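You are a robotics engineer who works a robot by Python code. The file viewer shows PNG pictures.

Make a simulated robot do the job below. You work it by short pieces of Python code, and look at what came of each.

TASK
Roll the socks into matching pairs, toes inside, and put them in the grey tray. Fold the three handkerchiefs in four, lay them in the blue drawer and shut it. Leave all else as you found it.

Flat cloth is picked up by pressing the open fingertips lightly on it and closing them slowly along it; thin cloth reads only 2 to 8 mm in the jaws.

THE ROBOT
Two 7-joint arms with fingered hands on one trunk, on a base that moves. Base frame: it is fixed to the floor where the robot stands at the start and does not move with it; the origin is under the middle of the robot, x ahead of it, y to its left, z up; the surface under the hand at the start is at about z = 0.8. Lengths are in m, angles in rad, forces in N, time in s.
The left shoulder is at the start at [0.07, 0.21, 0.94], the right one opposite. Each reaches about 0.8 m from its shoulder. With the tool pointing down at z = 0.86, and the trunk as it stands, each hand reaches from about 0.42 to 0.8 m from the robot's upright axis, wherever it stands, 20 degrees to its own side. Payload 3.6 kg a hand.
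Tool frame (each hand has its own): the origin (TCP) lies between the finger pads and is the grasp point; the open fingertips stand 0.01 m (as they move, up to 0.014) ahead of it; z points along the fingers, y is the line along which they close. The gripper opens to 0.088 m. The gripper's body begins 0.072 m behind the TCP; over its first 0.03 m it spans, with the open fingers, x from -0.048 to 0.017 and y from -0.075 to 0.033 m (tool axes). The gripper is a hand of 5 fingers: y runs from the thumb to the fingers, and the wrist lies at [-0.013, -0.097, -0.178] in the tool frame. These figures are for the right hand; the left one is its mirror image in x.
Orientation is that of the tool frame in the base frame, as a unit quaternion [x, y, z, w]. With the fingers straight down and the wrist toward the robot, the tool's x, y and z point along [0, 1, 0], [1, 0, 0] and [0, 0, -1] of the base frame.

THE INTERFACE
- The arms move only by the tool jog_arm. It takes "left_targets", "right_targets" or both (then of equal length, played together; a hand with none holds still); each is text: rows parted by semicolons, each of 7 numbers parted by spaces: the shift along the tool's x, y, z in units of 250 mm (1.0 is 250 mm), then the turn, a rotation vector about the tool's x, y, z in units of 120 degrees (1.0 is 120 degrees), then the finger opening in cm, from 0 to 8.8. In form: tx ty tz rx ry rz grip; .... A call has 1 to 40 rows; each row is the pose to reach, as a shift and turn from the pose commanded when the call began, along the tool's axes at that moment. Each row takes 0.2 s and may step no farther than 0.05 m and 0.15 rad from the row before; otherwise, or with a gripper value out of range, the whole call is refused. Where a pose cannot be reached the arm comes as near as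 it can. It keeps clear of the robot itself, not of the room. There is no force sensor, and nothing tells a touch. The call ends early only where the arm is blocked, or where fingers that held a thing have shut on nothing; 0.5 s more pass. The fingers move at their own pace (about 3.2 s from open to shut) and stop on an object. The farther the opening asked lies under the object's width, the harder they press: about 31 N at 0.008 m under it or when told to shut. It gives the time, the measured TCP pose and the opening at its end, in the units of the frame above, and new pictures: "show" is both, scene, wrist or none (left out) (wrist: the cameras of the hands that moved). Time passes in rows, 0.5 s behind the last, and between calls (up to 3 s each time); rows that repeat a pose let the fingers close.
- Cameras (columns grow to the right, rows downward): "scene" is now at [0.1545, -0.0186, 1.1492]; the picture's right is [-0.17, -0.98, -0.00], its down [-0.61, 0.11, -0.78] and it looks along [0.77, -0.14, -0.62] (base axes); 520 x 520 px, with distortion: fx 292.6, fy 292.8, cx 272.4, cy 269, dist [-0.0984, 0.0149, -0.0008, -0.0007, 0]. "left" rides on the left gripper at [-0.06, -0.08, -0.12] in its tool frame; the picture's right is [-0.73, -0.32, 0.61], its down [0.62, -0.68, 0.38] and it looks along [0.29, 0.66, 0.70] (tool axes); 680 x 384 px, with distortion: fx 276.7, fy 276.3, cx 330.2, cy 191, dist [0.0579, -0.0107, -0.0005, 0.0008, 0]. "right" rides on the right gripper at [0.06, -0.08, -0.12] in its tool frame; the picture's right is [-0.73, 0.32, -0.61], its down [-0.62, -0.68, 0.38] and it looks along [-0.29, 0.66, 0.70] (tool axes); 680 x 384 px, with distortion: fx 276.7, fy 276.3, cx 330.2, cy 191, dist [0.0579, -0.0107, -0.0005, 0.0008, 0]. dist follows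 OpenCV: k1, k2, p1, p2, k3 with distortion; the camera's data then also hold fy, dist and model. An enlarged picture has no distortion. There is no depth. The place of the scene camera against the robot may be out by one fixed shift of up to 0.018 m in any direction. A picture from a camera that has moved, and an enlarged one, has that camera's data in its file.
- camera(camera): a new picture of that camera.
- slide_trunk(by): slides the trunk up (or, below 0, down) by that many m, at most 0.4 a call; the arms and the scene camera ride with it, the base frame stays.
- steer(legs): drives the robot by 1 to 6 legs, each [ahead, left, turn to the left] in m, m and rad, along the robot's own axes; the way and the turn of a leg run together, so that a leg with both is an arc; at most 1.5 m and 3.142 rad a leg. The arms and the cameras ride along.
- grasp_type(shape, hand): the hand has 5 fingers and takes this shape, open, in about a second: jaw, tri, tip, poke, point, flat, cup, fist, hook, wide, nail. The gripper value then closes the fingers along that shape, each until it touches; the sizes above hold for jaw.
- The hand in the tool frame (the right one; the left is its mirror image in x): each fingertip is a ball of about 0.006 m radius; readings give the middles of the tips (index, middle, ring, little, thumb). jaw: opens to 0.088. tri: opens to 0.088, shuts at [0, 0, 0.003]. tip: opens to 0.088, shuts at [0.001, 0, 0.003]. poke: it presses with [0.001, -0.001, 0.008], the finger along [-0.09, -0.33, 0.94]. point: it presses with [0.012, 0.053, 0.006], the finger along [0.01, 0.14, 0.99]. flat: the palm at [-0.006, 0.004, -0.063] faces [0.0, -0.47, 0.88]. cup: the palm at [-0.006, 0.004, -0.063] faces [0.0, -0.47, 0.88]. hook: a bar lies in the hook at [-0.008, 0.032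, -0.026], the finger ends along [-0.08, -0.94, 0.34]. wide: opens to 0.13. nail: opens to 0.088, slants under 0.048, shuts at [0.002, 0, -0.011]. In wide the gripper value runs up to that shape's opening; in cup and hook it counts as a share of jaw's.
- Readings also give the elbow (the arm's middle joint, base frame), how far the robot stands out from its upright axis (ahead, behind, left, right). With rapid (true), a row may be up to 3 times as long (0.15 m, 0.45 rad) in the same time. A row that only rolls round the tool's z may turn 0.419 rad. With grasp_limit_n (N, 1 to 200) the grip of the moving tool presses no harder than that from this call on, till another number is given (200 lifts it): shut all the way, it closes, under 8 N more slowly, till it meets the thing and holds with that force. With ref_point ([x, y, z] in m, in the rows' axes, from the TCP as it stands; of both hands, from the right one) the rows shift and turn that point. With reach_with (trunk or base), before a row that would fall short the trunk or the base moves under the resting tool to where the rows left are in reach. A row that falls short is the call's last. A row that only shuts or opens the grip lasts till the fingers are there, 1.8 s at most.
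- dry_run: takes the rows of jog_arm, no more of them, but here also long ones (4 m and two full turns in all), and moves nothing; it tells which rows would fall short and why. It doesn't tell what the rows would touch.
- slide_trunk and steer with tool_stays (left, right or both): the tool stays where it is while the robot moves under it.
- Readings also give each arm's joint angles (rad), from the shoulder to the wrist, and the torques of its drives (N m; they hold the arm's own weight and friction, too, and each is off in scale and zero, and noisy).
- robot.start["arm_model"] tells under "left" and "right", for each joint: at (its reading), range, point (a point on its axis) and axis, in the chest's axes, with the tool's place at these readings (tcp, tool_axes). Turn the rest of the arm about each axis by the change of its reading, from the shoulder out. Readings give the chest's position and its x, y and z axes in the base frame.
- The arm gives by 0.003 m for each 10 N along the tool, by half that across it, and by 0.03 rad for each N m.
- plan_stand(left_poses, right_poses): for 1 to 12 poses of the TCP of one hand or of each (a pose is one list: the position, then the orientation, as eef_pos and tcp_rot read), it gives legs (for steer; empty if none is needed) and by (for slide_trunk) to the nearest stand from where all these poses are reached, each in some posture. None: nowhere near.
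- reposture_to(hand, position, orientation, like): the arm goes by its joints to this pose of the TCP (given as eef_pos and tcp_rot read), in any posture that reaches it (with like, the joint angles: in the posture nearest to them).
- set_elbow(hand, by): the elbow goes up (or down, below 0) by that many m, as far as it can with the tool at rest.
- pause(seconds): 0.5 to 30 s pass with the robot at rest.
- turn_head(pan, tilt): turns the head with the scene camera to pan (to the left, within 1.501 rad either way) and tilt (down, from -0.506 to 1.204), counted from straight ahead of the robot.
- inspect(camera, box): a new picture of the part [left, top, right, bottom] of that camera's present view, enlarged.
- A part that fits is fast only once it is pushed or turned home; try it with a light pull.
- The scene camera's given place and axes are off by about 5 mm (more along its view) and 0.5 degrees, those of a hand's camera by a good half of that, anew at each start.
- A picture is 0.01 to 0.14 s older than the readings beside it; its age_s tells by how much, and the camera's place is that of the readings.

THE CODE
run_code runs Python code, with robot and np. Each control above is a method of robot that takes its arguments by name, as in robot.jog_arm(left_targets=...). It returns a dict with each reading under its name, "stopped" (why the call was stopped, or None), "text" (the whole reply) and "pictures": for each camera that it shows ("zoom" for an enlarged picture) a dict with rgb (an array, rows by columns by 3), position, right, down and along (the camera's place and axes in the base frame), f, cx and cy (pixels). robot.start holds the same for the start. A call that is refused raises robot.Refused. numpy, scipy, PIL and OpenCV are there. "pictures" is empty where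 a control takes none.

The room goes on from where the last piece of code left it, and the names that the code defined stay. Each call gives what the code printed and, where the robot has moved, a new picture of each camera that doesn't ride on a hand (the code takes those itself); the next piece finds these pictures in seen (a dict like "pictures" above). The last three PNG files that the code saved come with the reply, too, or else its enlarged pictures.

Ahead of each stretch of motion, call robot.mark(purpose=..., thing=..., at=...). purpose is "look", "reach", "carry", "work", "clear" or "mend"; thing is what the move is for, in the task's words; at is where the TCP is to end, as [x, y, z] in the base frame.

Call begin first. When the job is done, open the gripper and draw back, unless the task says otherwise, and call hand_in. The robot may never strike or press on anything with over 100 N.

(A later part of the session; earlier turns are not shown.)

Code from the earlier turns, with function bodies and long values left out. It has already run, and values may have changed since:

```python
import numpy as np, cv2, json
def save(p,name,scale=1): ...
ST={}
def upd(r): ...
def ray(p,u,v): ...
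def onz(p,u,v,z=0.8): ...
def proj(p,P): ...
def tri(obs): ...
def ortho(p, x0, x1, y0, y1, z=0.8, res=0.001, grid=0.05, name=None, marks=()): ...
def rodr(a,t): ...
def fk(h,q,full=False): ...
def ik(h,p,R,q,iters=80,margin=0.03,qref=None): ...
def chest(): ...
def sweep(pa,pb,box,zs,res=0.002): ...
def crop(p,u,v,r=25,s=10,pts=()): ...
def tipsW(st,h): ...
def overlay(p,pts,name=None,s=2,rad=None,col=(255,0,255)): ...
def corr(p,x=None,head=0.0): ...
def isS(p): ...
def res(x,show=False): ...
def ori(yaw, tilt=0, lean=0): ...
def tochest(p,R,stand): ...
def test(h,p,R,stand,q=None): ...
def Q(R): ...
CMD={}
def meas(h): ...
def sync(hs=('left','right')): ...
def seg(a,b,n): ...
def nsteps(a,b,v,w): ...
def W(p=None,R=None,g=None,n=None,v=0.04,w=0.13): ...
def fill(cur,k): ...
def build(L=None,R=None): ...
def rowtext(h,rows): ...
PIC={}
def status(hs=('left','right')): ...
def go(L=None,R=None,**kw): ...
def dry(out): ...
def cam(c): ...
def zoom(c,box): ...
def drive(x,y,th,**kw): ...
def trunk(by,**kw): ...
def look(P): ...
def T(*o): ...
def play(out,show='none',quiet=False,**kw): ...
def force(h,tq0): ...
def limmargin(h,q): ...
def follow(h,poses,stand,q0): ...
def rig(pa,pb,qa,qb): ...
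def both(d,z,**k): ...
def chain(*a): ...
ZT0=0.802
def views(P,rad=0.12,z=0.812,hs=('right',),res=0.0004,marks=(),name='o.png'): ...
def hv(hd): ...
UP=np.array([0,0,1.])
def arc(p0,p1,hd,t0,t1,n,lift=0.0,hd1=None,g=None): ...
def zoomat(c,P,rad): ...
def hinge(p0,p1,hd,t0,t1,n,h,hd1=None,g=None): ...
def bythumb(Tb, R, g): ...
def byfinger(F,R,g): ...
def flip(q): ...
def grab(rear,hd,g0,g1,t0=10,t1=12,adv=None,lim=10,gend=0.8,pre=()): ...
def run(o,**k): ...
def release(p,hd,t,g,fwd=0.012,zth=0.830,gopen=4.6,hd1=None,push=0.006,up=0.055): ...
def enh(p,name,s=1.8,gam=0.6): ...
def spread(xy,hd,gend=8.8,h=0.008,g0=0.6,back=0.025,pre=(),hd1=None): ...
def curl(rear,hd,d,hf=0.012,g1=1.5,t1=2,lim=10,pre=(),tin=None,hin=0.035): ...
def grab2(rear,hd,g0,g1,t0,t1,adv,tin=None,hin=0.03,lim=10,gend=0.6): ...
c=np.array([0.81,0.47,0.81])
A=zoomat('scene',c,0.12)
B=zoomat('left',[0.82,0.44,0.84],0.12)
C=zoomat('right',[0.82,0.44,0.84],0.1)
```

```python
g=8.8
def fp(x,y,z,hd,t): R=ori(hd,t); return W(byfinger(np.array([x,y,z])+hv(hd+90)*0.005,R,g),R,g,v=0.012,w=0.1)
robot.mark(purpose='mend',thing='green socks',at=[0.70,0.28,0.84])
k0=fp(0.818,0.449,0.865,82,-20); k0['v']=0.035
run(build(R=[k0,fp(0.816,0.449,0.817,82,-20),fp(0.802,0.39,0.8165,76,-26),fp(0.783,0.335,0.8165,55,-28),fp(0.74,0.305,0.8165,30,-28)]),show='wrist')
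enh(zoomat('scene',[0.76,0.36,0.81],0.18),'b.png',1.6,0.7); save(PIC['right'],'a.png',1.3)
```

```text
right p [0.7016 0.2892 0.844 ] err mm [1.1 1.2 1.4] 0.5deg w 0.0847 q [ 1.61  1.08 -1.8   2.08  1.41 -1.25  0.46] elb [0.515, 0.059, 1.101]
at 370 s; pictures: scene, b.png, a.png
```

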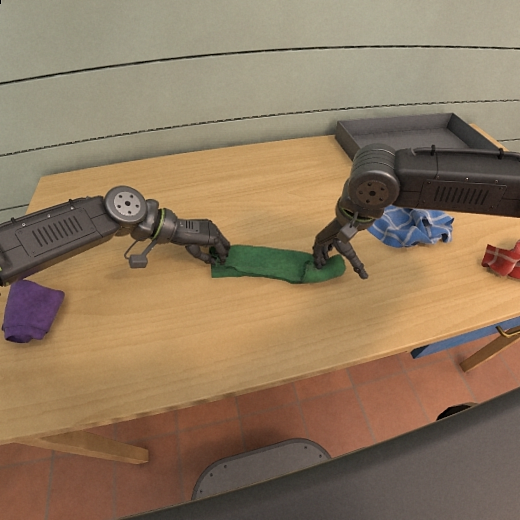

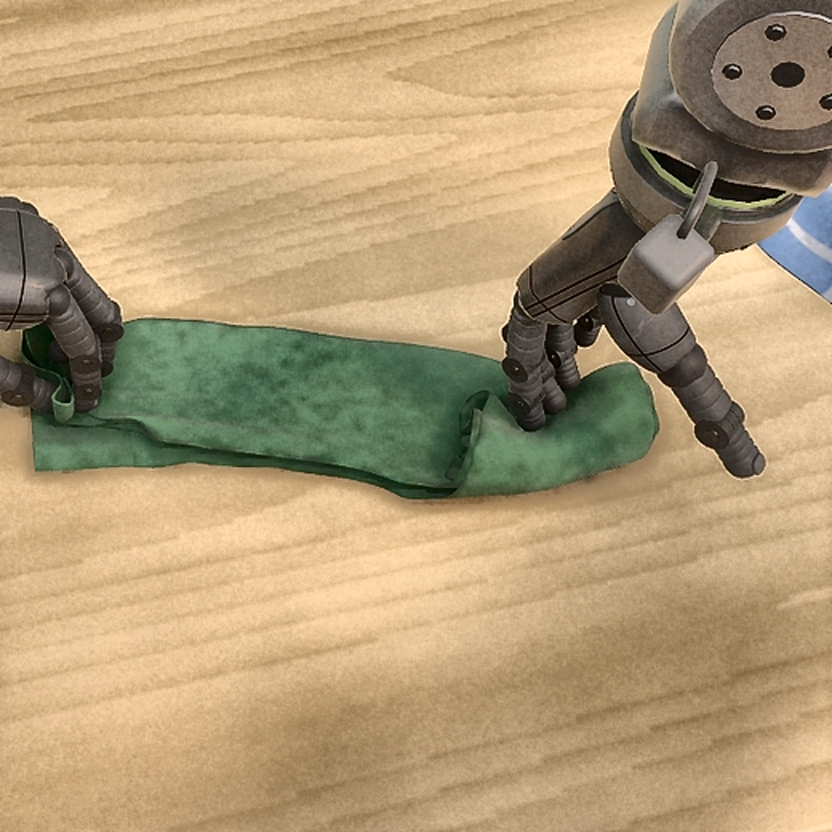

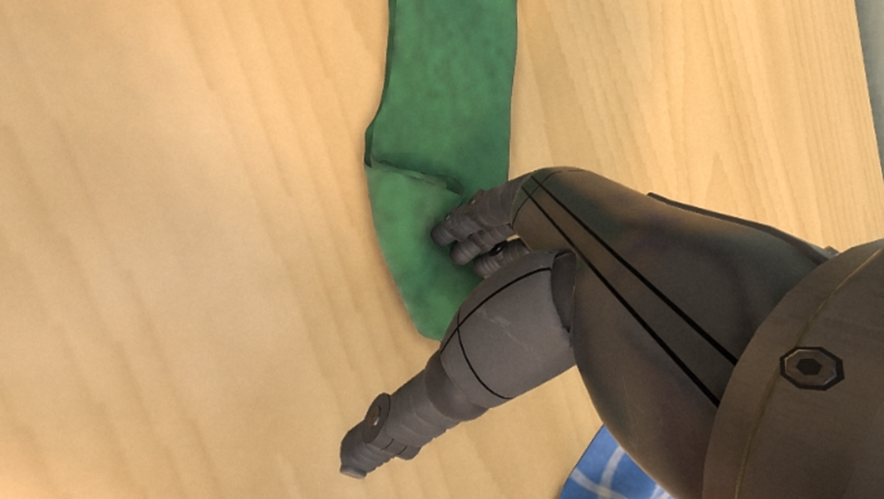

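```python
p,R,g_=CMD['right']
run(build(R=[W(p+0.025*UP,v=0.012),W([0.735,0.29,0.895],ori(20,-10),6.0)]),show='wrist')
c=np.array([0.73,0.31,0.81]); enh(zoomat('scene',c,0.1),'b.png',1.6,0.7); enh(zoomat('left',c,0.09),'a.png',1.3,0.7); ps=views(c,z=0.812)
```

```text
right p [0.7351 0.2914 0.8957] err mm [0.1 1.4 0.7] 0.1deg w 0.0588 q [ 1.71  1.2  -1.78  2.19  1.28 -1.1   0.67] elb [0.481, 0.042, 1.114]
at 374 s; pictures: scene, b.png, a.png, o.png
```

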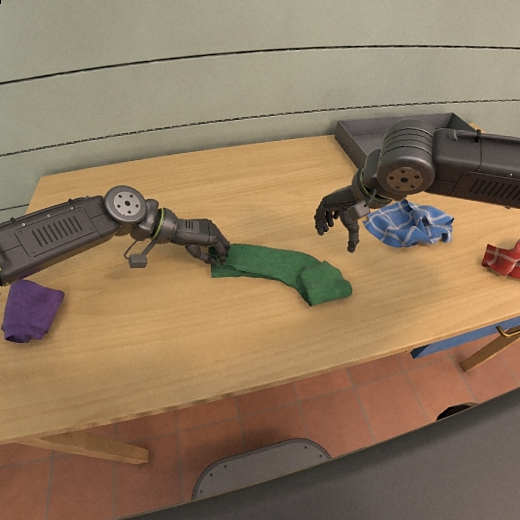

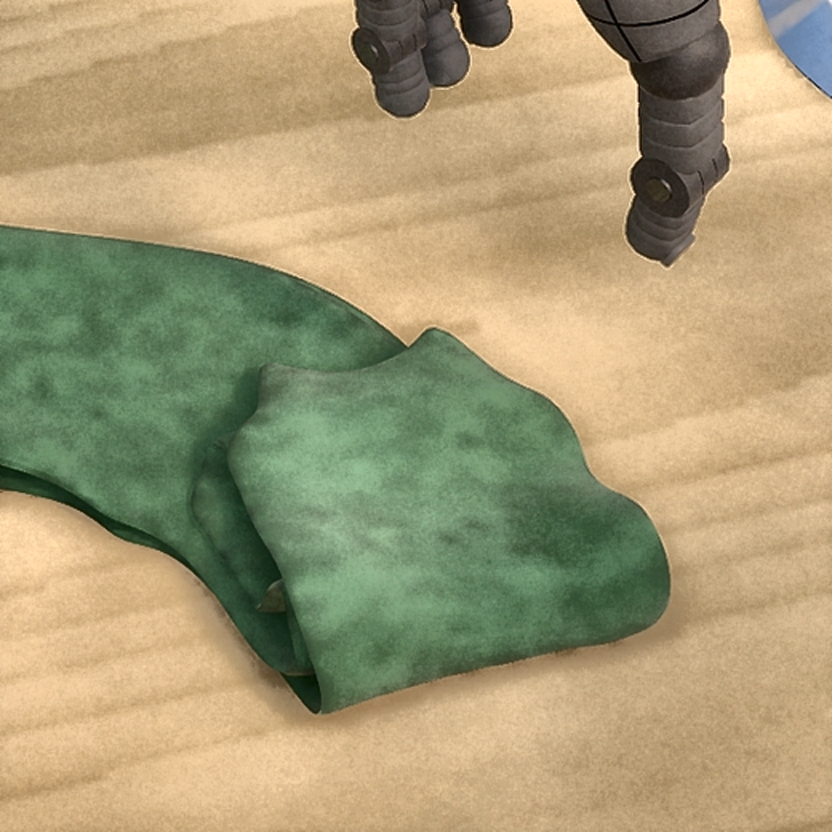

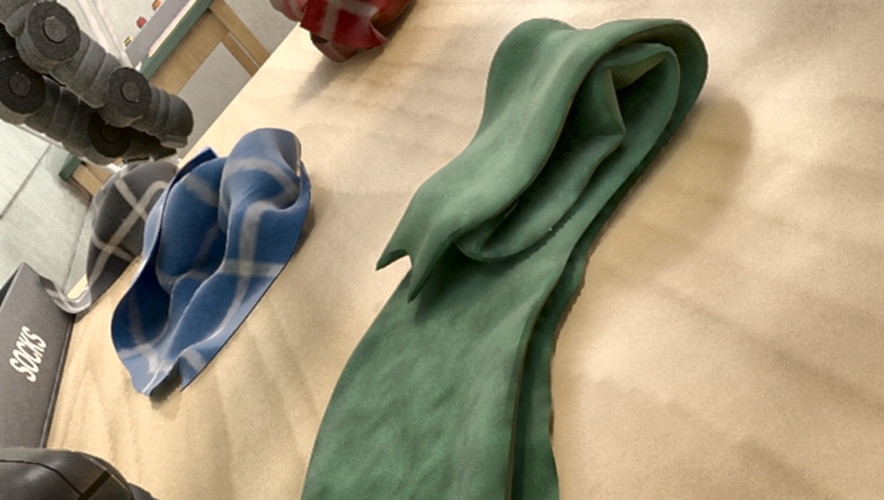

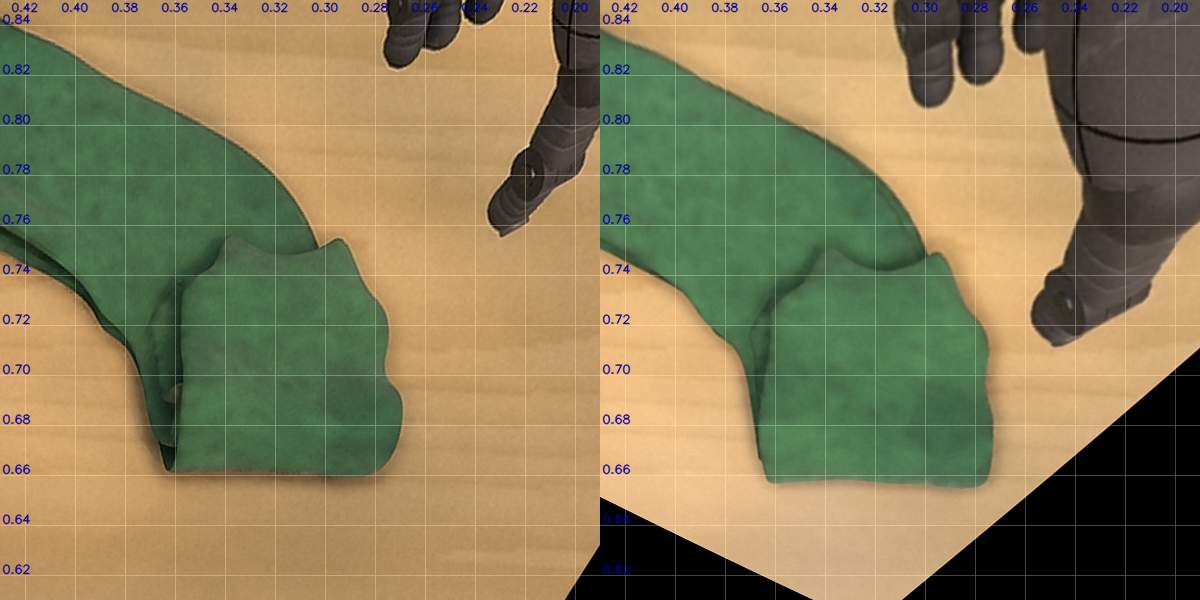

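```python
g=5.0
robot.mark(purpose='mend',thing='green socks',at=[0.65,0.32,0.83])
k0=fp(0.733,0.323,0.855,6,-28); k0['v']=0.03
run(build(R=[k0,fp(0.727,0.323,0.8165,6,-28),fp(0.672,0.318,0.816,6,-28),fp(0.668,0.318,0.835,6,-26),W([0.69,0.315,0.885],ori(10,-12),4.5,v=0.025)]),show='wrist')
c=np.array([0.70,0.32,0.81]); enh(zoomat('scene',c,0.1),'b.png',1.6,0.7); enh(zoomat('left',c,0.08),'a.png',1.3,0.7); ps=views(c,z=0.812)
```

```text
right p [0.6906 0.316  0.8856] err mm [0.6 1.  0.6] 0.2deg w 0.0448 q [ 1.88  1.17 -1.99  2.37  1.17 -1.16  1.08] elb [0.487, 0.047, 1.133]
at 378 s; pictures: scene, b.png, a.png, o.png
```

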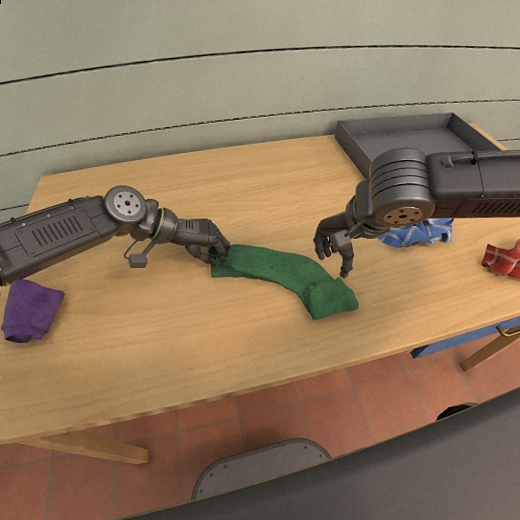

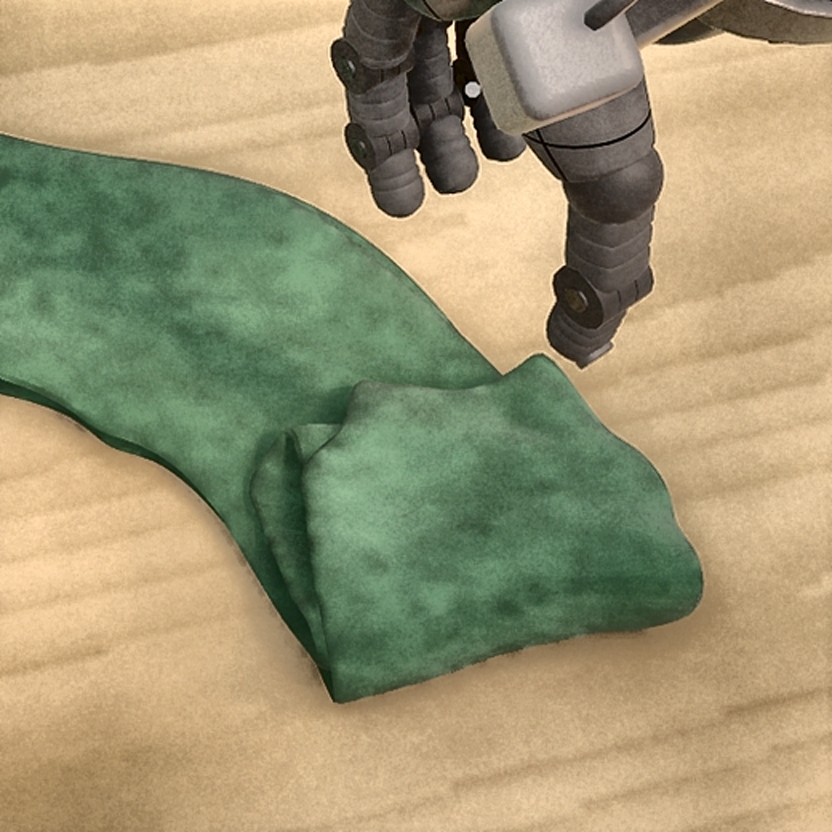

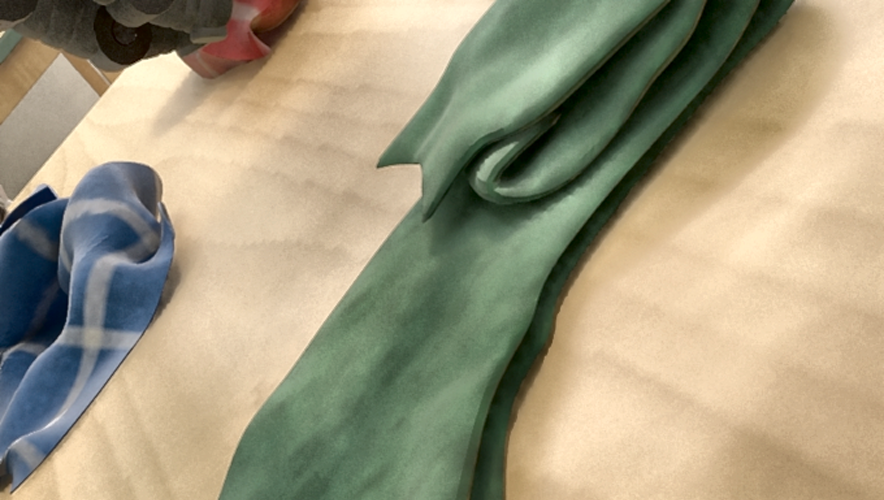

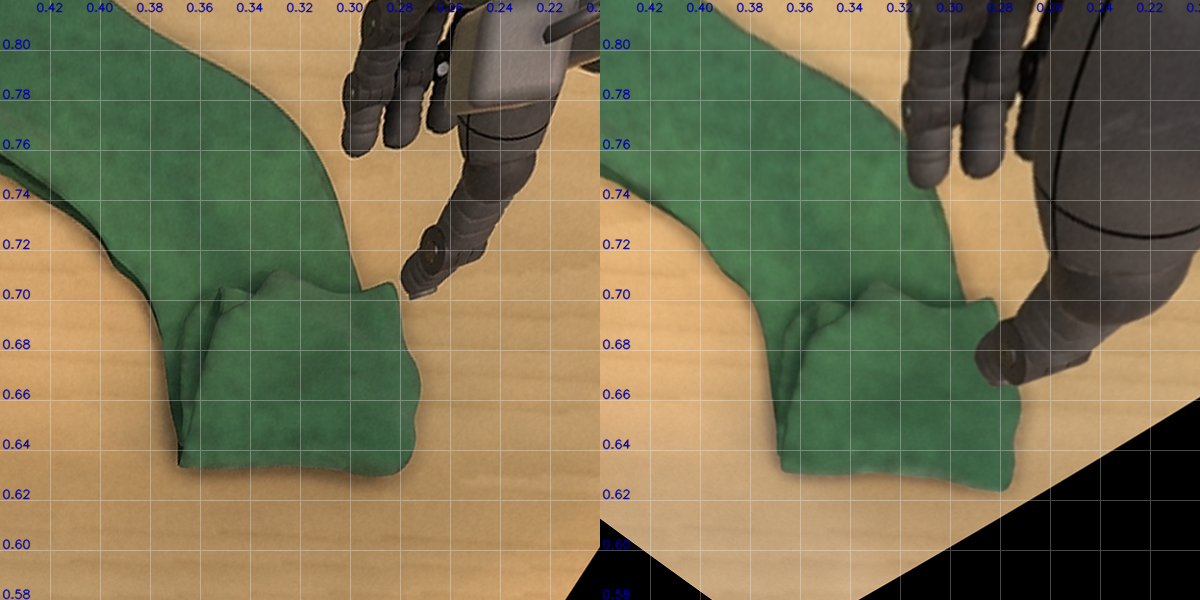

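```python
stations=[([0.652,0.325],4,0.012,[0,11,16]),([0.735,0.335],18,0.032,[0,-30,-54]),([0.715,0.335],10,0.012,[0,6,13]),([0.765,0.375],50,0.033,[0,-30,-55]),([0.79,0.42],62,0.035,[0,-30,-52]),([0.815,0.475],66,0.036,[0,-30,-46])]
for sx,sy,th in((0.25,0.49,-0.04),(0.23,0.52,-0.04),(0.25,0.56,-0.04),(0.27,0.58,-0.04),(0.22,0.48,-0.04),(0.26,0.6,-0.25)):
    out=[]
    for xy,h_,dz,tl in stations:
        Qs,E=follow('right',[([xy[0],xy[1],ZT0+dz],ori(h_,t)) for t in tl],(sx,sy,th,1.1),ST['right_joint angles'])
        out.append(''.join('.' if e<0.003 else 'X' for e in E)+'%.2f'%Qs[-1][3])
    print(sx,sy,th,out)
pL=CMD['left'][0].copy()
run(build(L=[W(pL+[0,0.008,0.003],g=2.6,n=6),W(pL+[0,0.02,0.04],v=0.015),W([0.84,0.68,0.91],ori(-100,10),4.0)]))
```

```text
0.25 0.49 -0.04 ['...2.48', '...1.22', '...2.26', '...1.00', '...0.79', '..X0.46']
0.23 0.52 -0.04 ['...2.43', '...1.10', '...2.19', '...0.89', '...0.69', '..X0.42']
0.25 0.56 -0.04 ['...2.48', '...1.25', '...2.25', '...1.12', '...1.00', '...0.79']
0.27 0.58 -0.04 ['.XX2.48', '...1.37', '...2.30', '...1.28', '...1.18', '...1.03']
0.22 0.48 -0.04 ['...2.39', '...0.98', '...2.15', '..X0.77', '..X0.59', '..X0.34']
0.26 0.6 -0.25 ['...2.34', '...0.98', '...2.10', '...0.86', '...0.72', '..X0.44']
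left p [0.8398 0.6814 0.91  ] err mm [-0.2  1.4  0. ] 0.2deg w 0.0389 q [ 1.54  0.82 -1.61  1.36  2.35 -1.23 -1.34] elb [0.612, 0.939, 1.09]
at 381 s; pictures: scene
```

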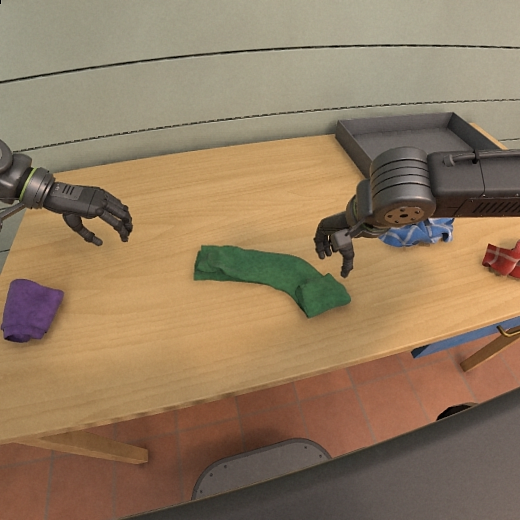

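```python
drive(0.235,0.58,-0.04,tool_stays='right'); status(['right'])
c=np.array([0.71,0.37,0.81]); enh(zoomat('scene',[0.75,0.42,0.81],0.16),'b.png',1.6,0.7); ps=views(c,z=0.812)
```

```text
stand [0.2348, 0.5817, -0.046] None
right p [0.6908 0.316  0.8852] err mm [0. 0. 0.] 0.0deg w 0.0448 q [ 1.88  1.14 -2.    2.11  1.28 -1.07  0.83] elb [0.43, 0.09, 1.134]
at 384 s; pictures: scene, b.png, o.png
```

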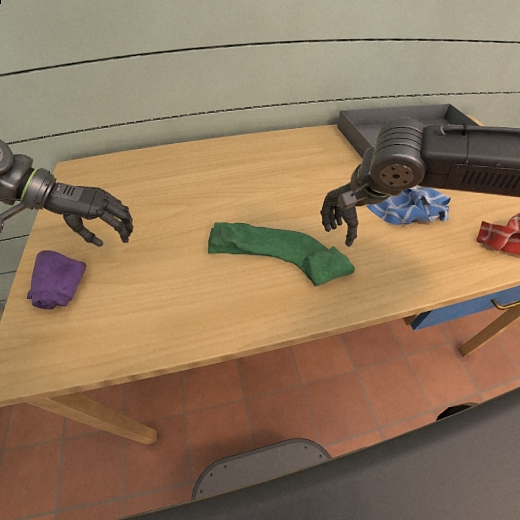

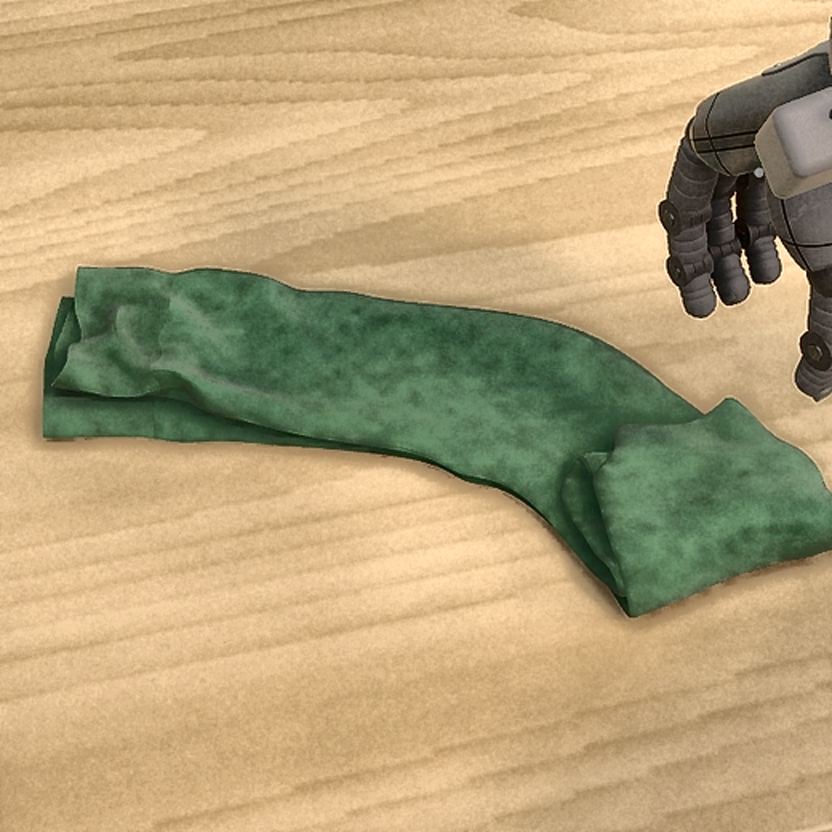

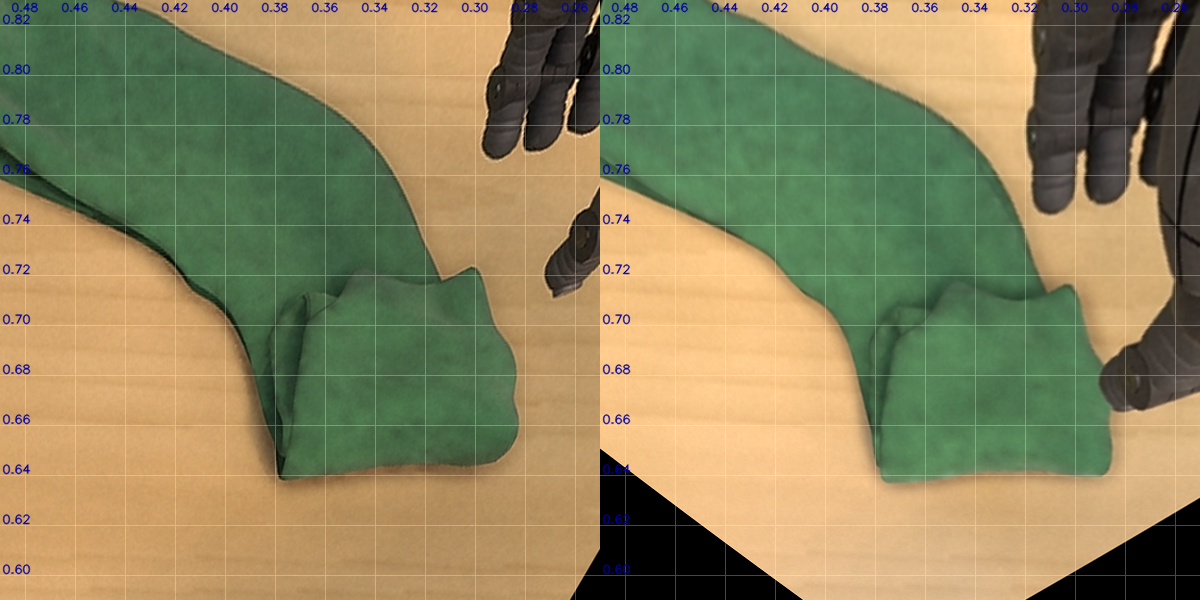

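```python
robot.mark(purpose='work',thing='green socks',at=[0.73,0.355,0.833])
p1=grab2([0.638,0.334],6,4.6,1.5,6,13,0.026,tin=-3)
enh(zoomat('scene',p1,0.07),'a.png',1.4,0.7)
p2=p1+0.068*hv(19); p2[2]=0.834
run(build(R=hinge(p1,p2,6,13,-54,12,0.022,hd1=28)),show='wrist')
enh(zoomat('left',p2-0.01*UP,0.07),'b.png',1.3,0.7); enh(zoomat('scene',p2,0.08),'c.png',1.5,0.7)
```

```text
right p [0.6658 0.338  0.8142] err mm [-0.2  1.1  1.6] 0.4deg w 0.0115 q [ 1.48  1.26 -2.04  2.38  0.18 -0.95  1.52] elb [0.398, 0.075, 1.077]
right p [0.7296 0.3585 0.8342] err mm [-0.7 -0.6  0.2] 0.2deg w 0.007 q [ 1.78  0.4  -2.24  1.24  2.02 -1.39  0.13] elb [0.579, 0.254, 1.142]
at 392 s; pictures: scene, a.png, b.png, c.png
```

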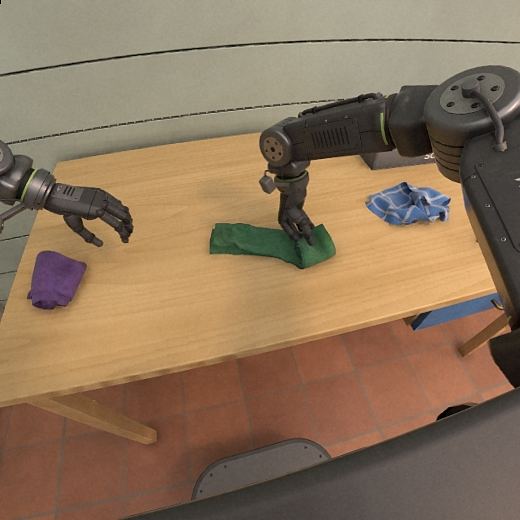

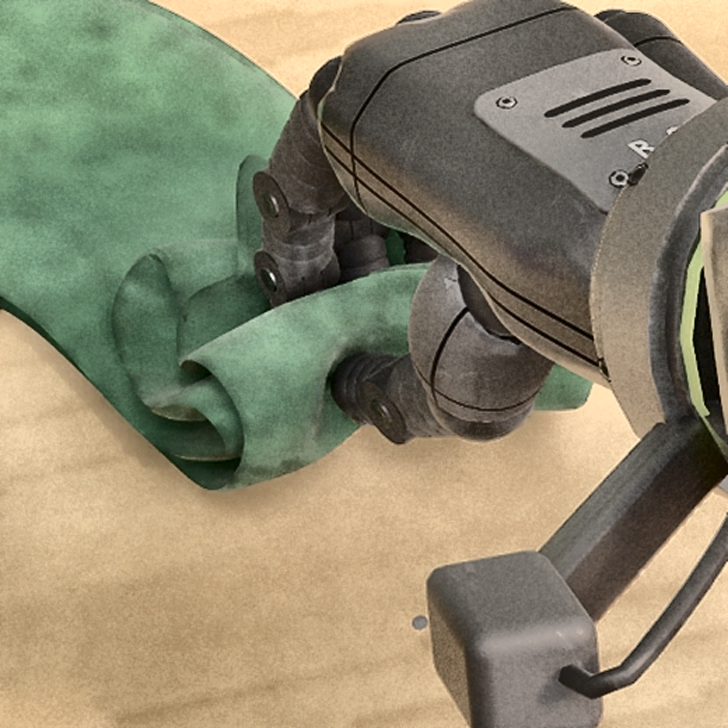

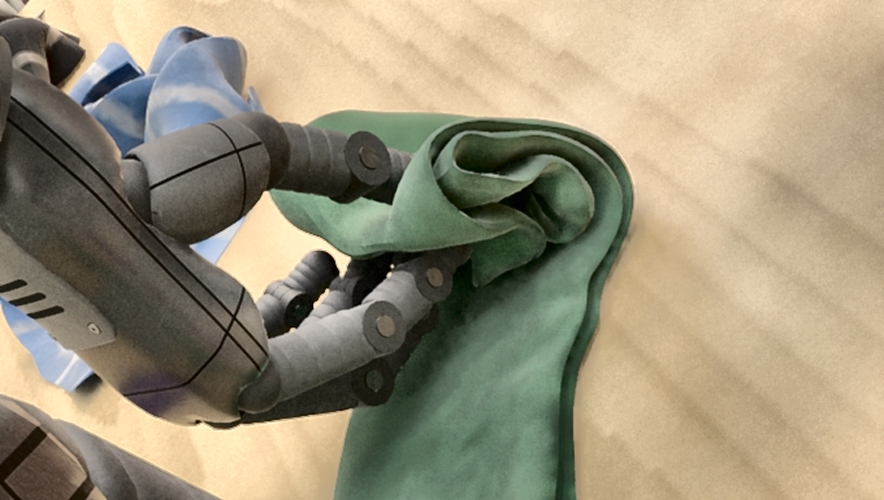

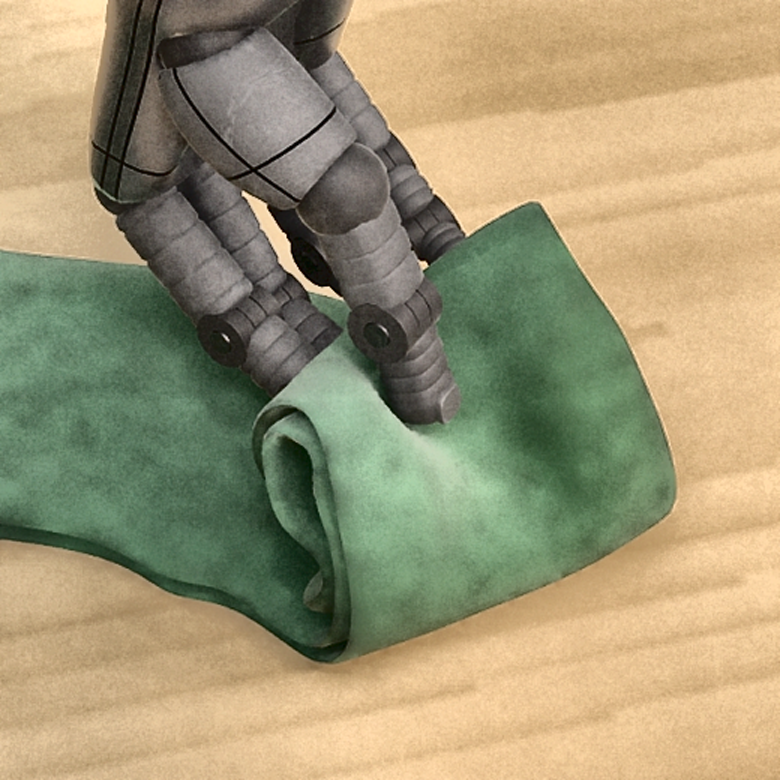

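```python
run(build(R=release(p2,28,-54,0.8,fwd=0.014,zth=0.821,hd1=32,gopen=3.2,push=0.0)),show='wrist')
c=np.array([0.735,0.365,0.815])
enh(zoomat('scene',c,0.08),'b.png',1.6,0.7); enh(zoomat('left',c,0.07),'a.png',1.3,0.7); ps=views([0.75,0.39,0.81],z=0.812)
```

```text
right p [0.7457 0.3685 0.8756] err mm [-0.3 -1.  -0. ] 0.2deg w 0.0429 q [ 1.83  1.06 -2.07  2.01  1.18 -0.6   0.56] elb [0.454, 0.103, 1.131]
at 396 s; pictures: scene, b.png, a.png, o.png
```

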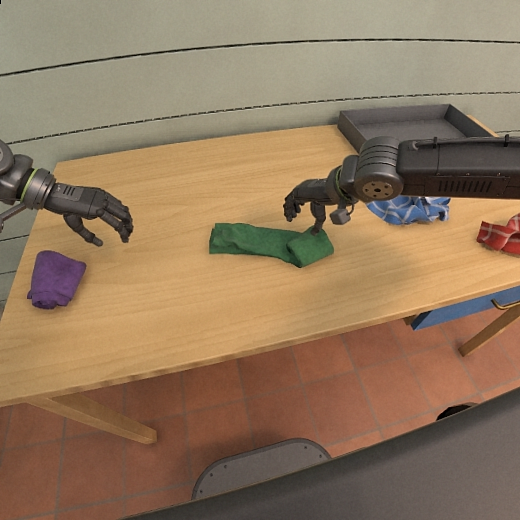

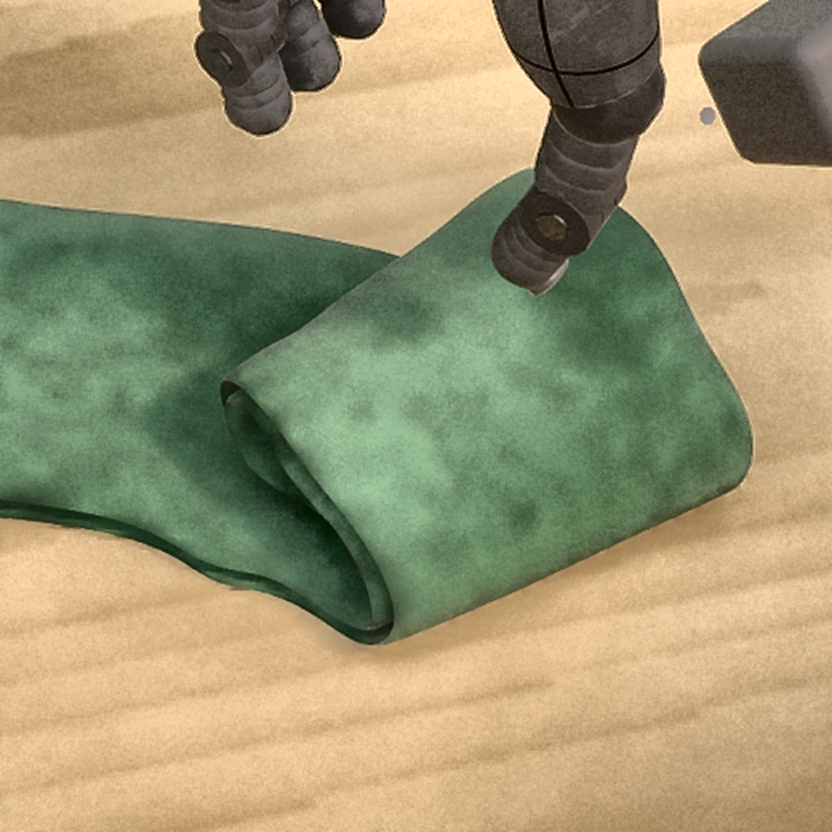

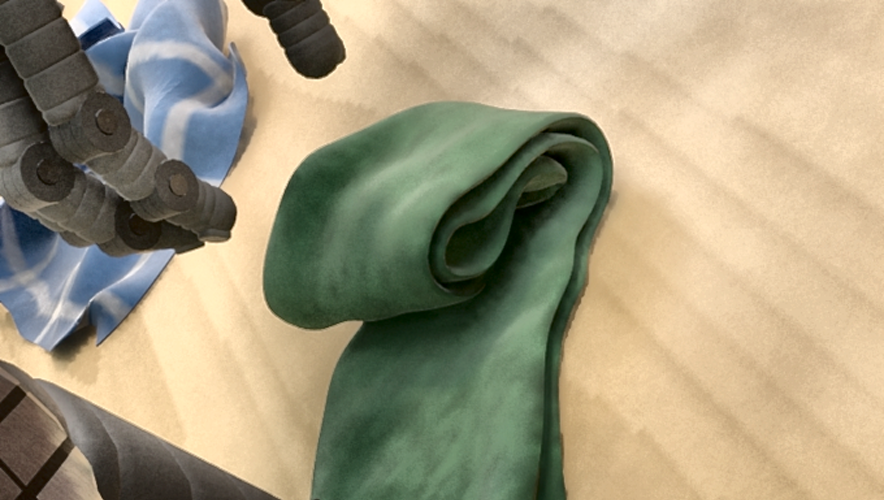

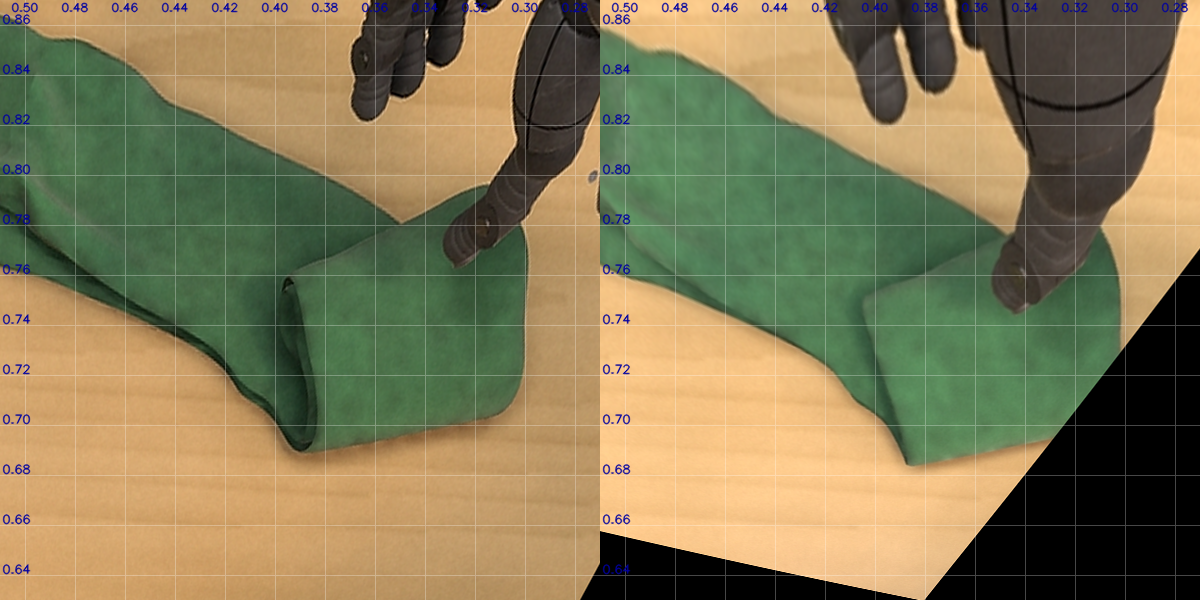

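```python
robot.mark(purpose='work',thing='green socks',at=[0.765,0.40,0.835])
p1=grab2([0.691,0.349],14,5.0,1.6,6,13,0.029,tin=0)
p2=p1+0.060*hv(47); p2[2]=0.835
run(build(R=hinge(p1,p2,14,13,-54,12,0.022,hd1=62)),show='wrist')
enh(zoomat('scene',p2,0.08),'c.png',1.3,0.7)
run(build(R=release(p2,62,-54,1.04,fwd=0.005,zth=0.823,hd1=64,gopen=3.4,push=0.0)),show='wrist')
c=np.array([0.765,0.405,0.815])
enh(zoomat('scene',c,0.08),'b.png',1.5,0.7); ps=views([0.78,0.45,0.81],z=0.812)
```

```text
right p [0.7218 0.3561 0.8165] err mm [ 0.1 -0.6  3.8] 0.6deg w 0.0141 q [ 1.52  1.14 -2.    2.18  0.32 -0.76  1.38] elb [0.434, 0.09, 1.08]
right p [0.7619 0.4    0.8349] err mm [-0.8 -0.5 -0.1] 0.2deg w 0.0126 q [ 1.77  0.2  -2.25  1.16  1.95 -1.37 -0.32] elb [0.595, 0.313, 1.142]
right p [0.7664 0.4087 0.877 ] err mm [-0.4 -1.  -0.5] 0.4deg w 0.0444 q [ 1.72  0.89 -1.93  1.7   2.04 -0.66 -0.62] elb [0.498, 0.134, 1.12]
at 407 s; pictures: scene, c.png, b.png, o.png
```

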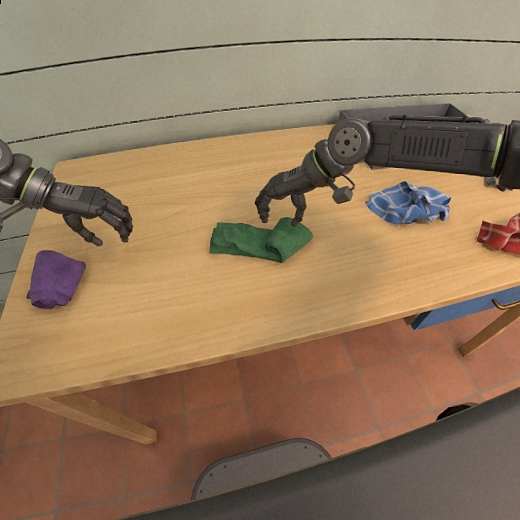

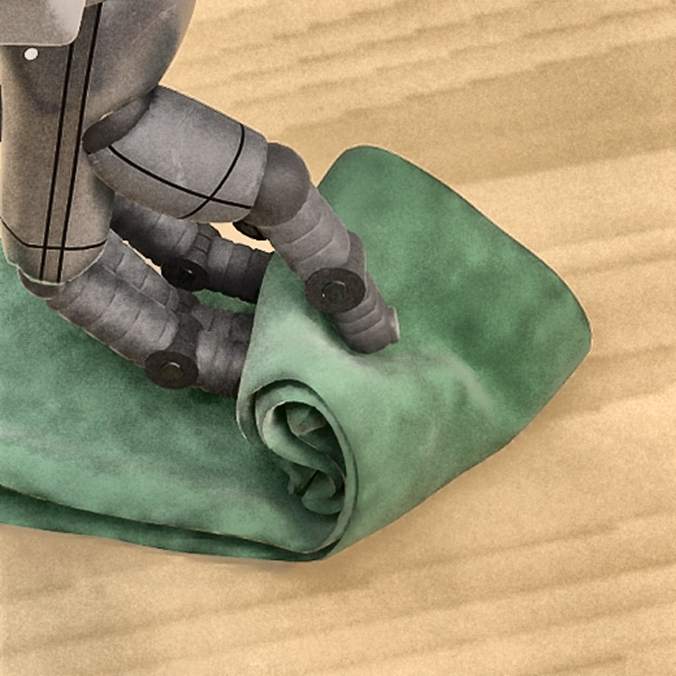

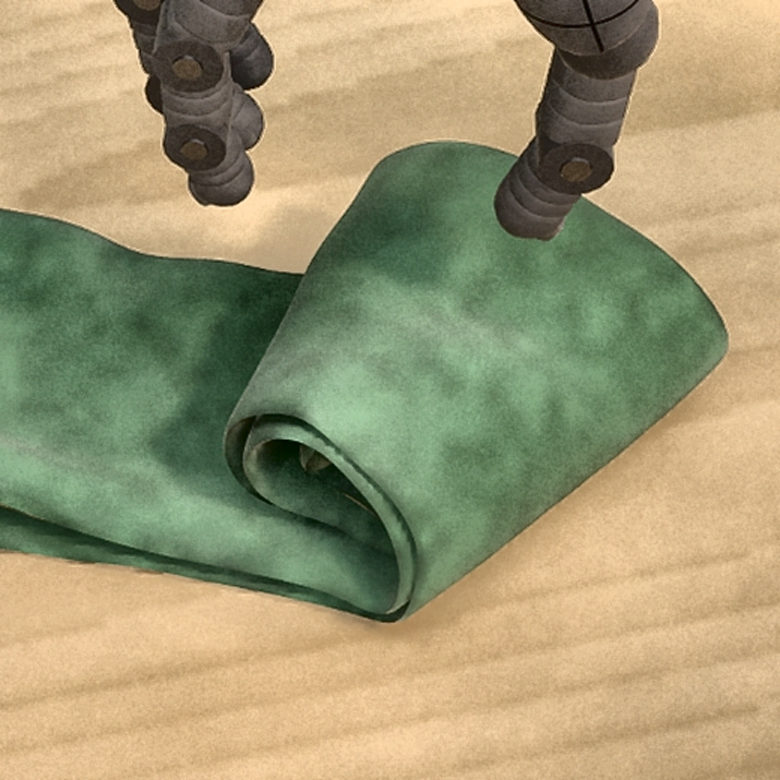

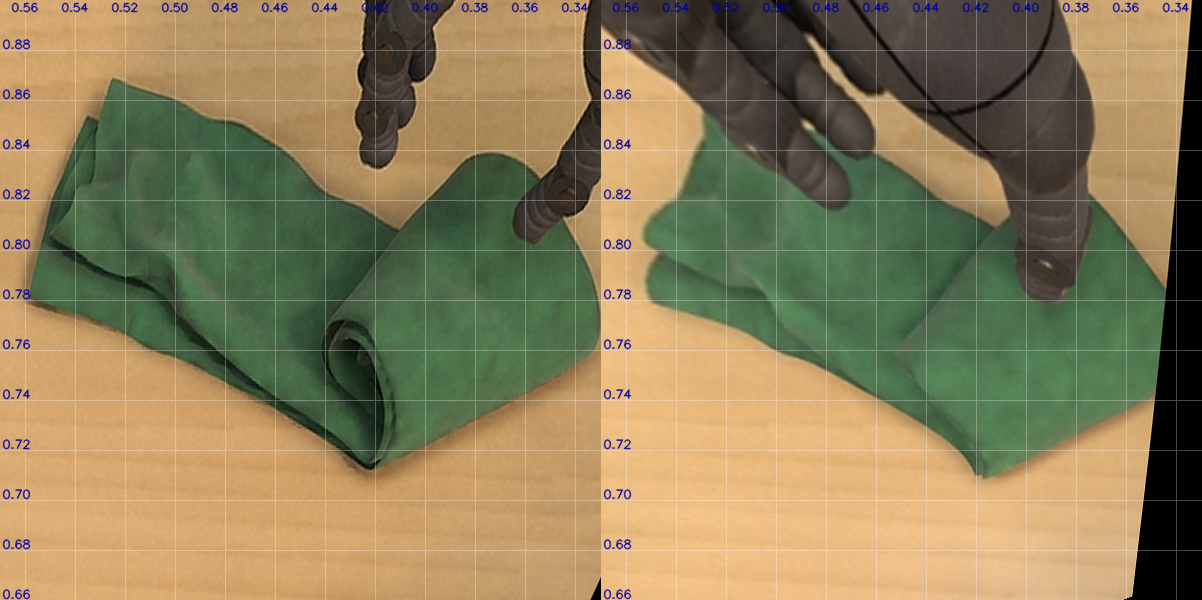

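```python
status()
```

```text
left p [0.7784 0.7208 0.9095] err mm [ 0.3  0.2 -0.2] 0.0deg w 0.0389 q [ 1.54  0.82 -1.61  1.36  2.35 -1.23 -1.34] elb [0.551, 0.979, 1.09]
right p [0.7664 0.4087 0.877 ] err mm [-0.4 -1.  -0.5] 0.4deg w 0.0444 q [ 1.72  0.89 -1.93  1.7   2.04 -0.66 -0.62] elb [0.498, 0.134, 1.12]
at 407 s; pictures: none, as the robot has not moved
```

```python
ps=views(np.array([0.77,0.44,0.82]),0.15,0.82)
```

```text
at 407 s; pictures: o.png
```

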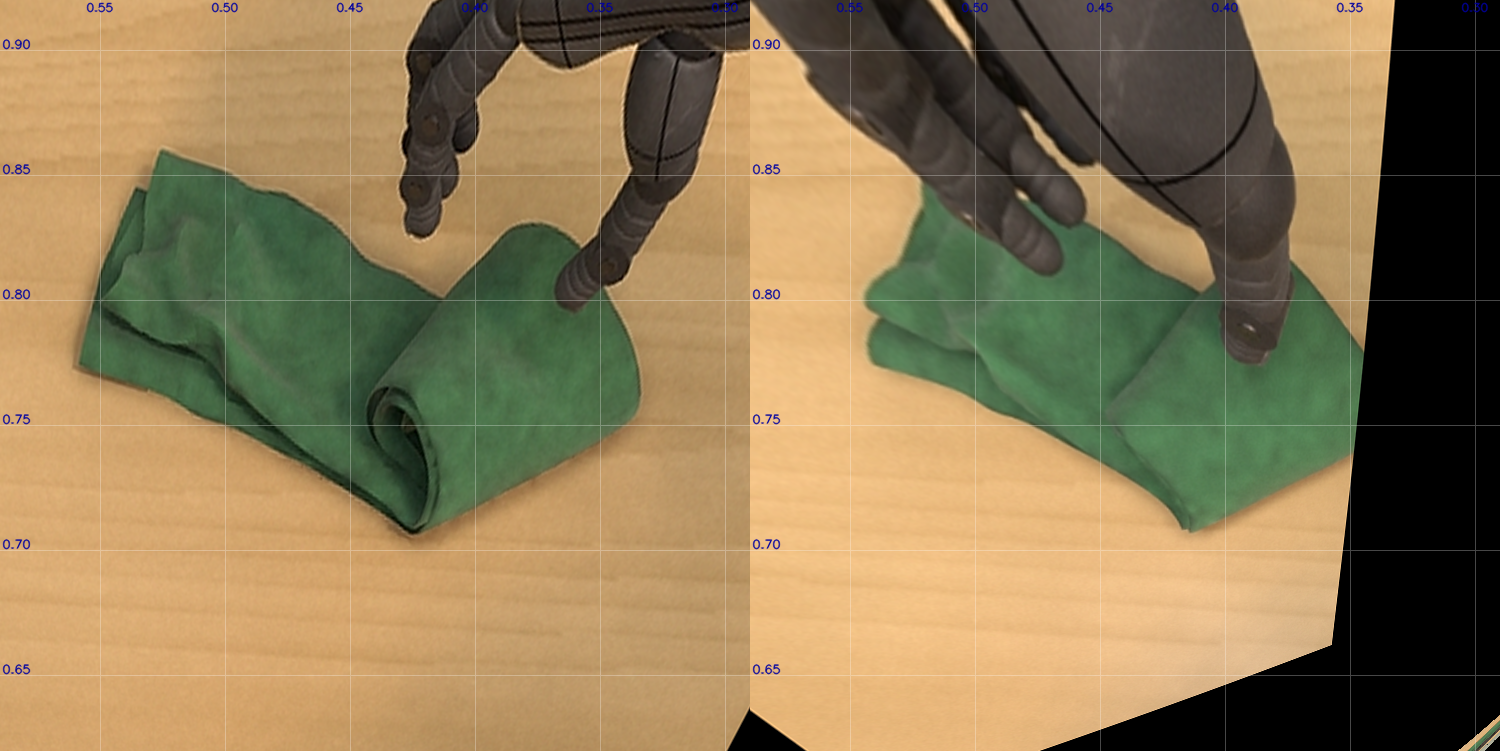

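```python
robot.mark(purpose='reach',thing='green socks',at=[0.77,0.405,0.812])
hd=46
p1=grab2([0.738,0.37],hd,5.9,1.9,6,13,0.035,tin=2,hin=0.04)
print(p1)
z=zoomat('scene',[0.77,0.42,0.82],0.13); enh(z,'a.png',1.5); enh(PIC['right'],'b.png',1.5)
```

```text
right p [0.7648 0.3974 0.8161] err mm [-0.4 -0.8  3.1] 0.2deg w 0.0196 q [ 1.63  0.96 -2.09  1.82  1.37 -0.23  0.12] elb [0.481, 0.119, 1.1]
[0.7652 0.3982 0.813 ]
at 412 s; pictures: scene, a.png, b.png
```

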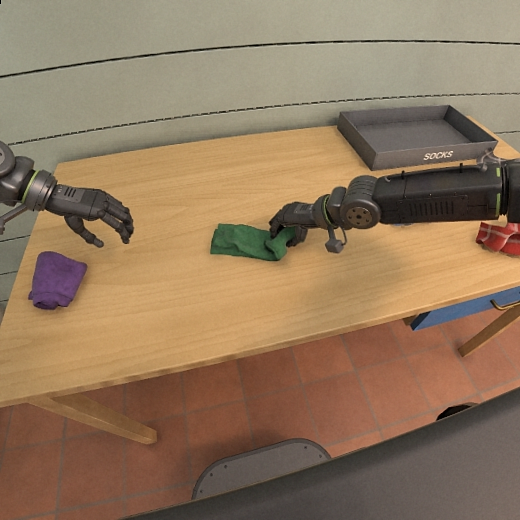

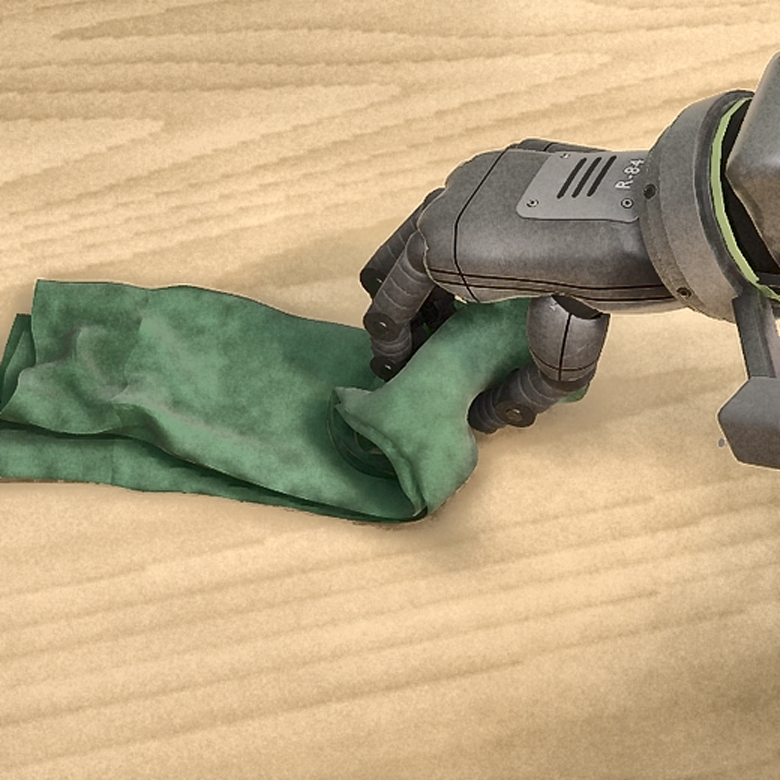

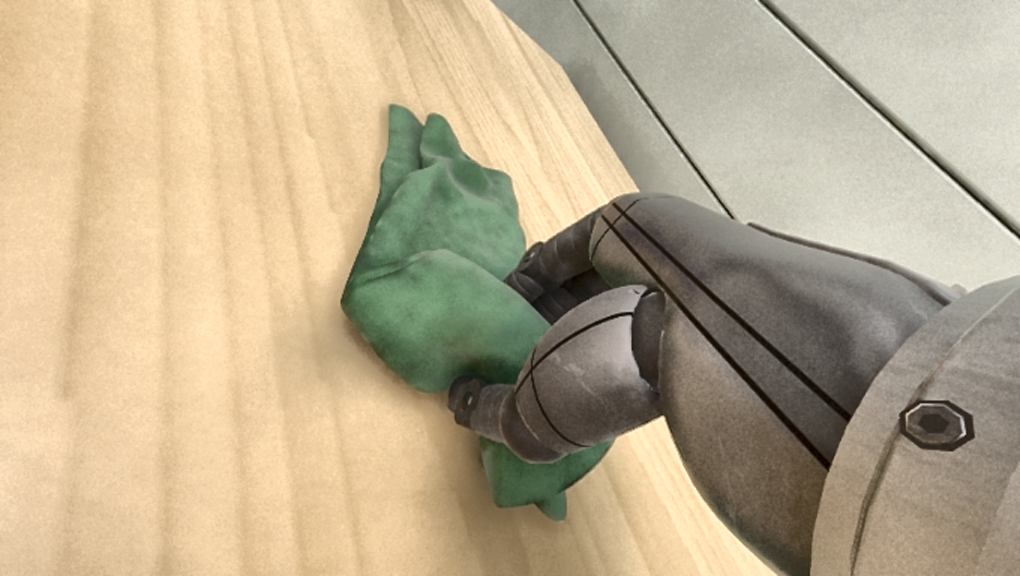

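```python
p2=p1+0.055*hv(66); p2[2]=0.837
robot.mark(purpose='work',thing='green socks',at=list(map(float,p2)))
run(build(R=hinge(p1,p2,hd,13,-52,12,0.02,hd1=72)))
z=zoomat('scene',[0.78,0.45,0.82],0.13); enh(z,'a.png',1.5)
```

```text
right p [0.7873 0.4483 0.8372] err mm [-0.3 -0.1  0.2] 0.3deg w 0.0133 q [ 1.7   0.07 -2.15  0.98  1.9  -1.41 -0.48] elb [0.601, 0.354, 1.124]
at 416 s; pictures: scene, a.png
```

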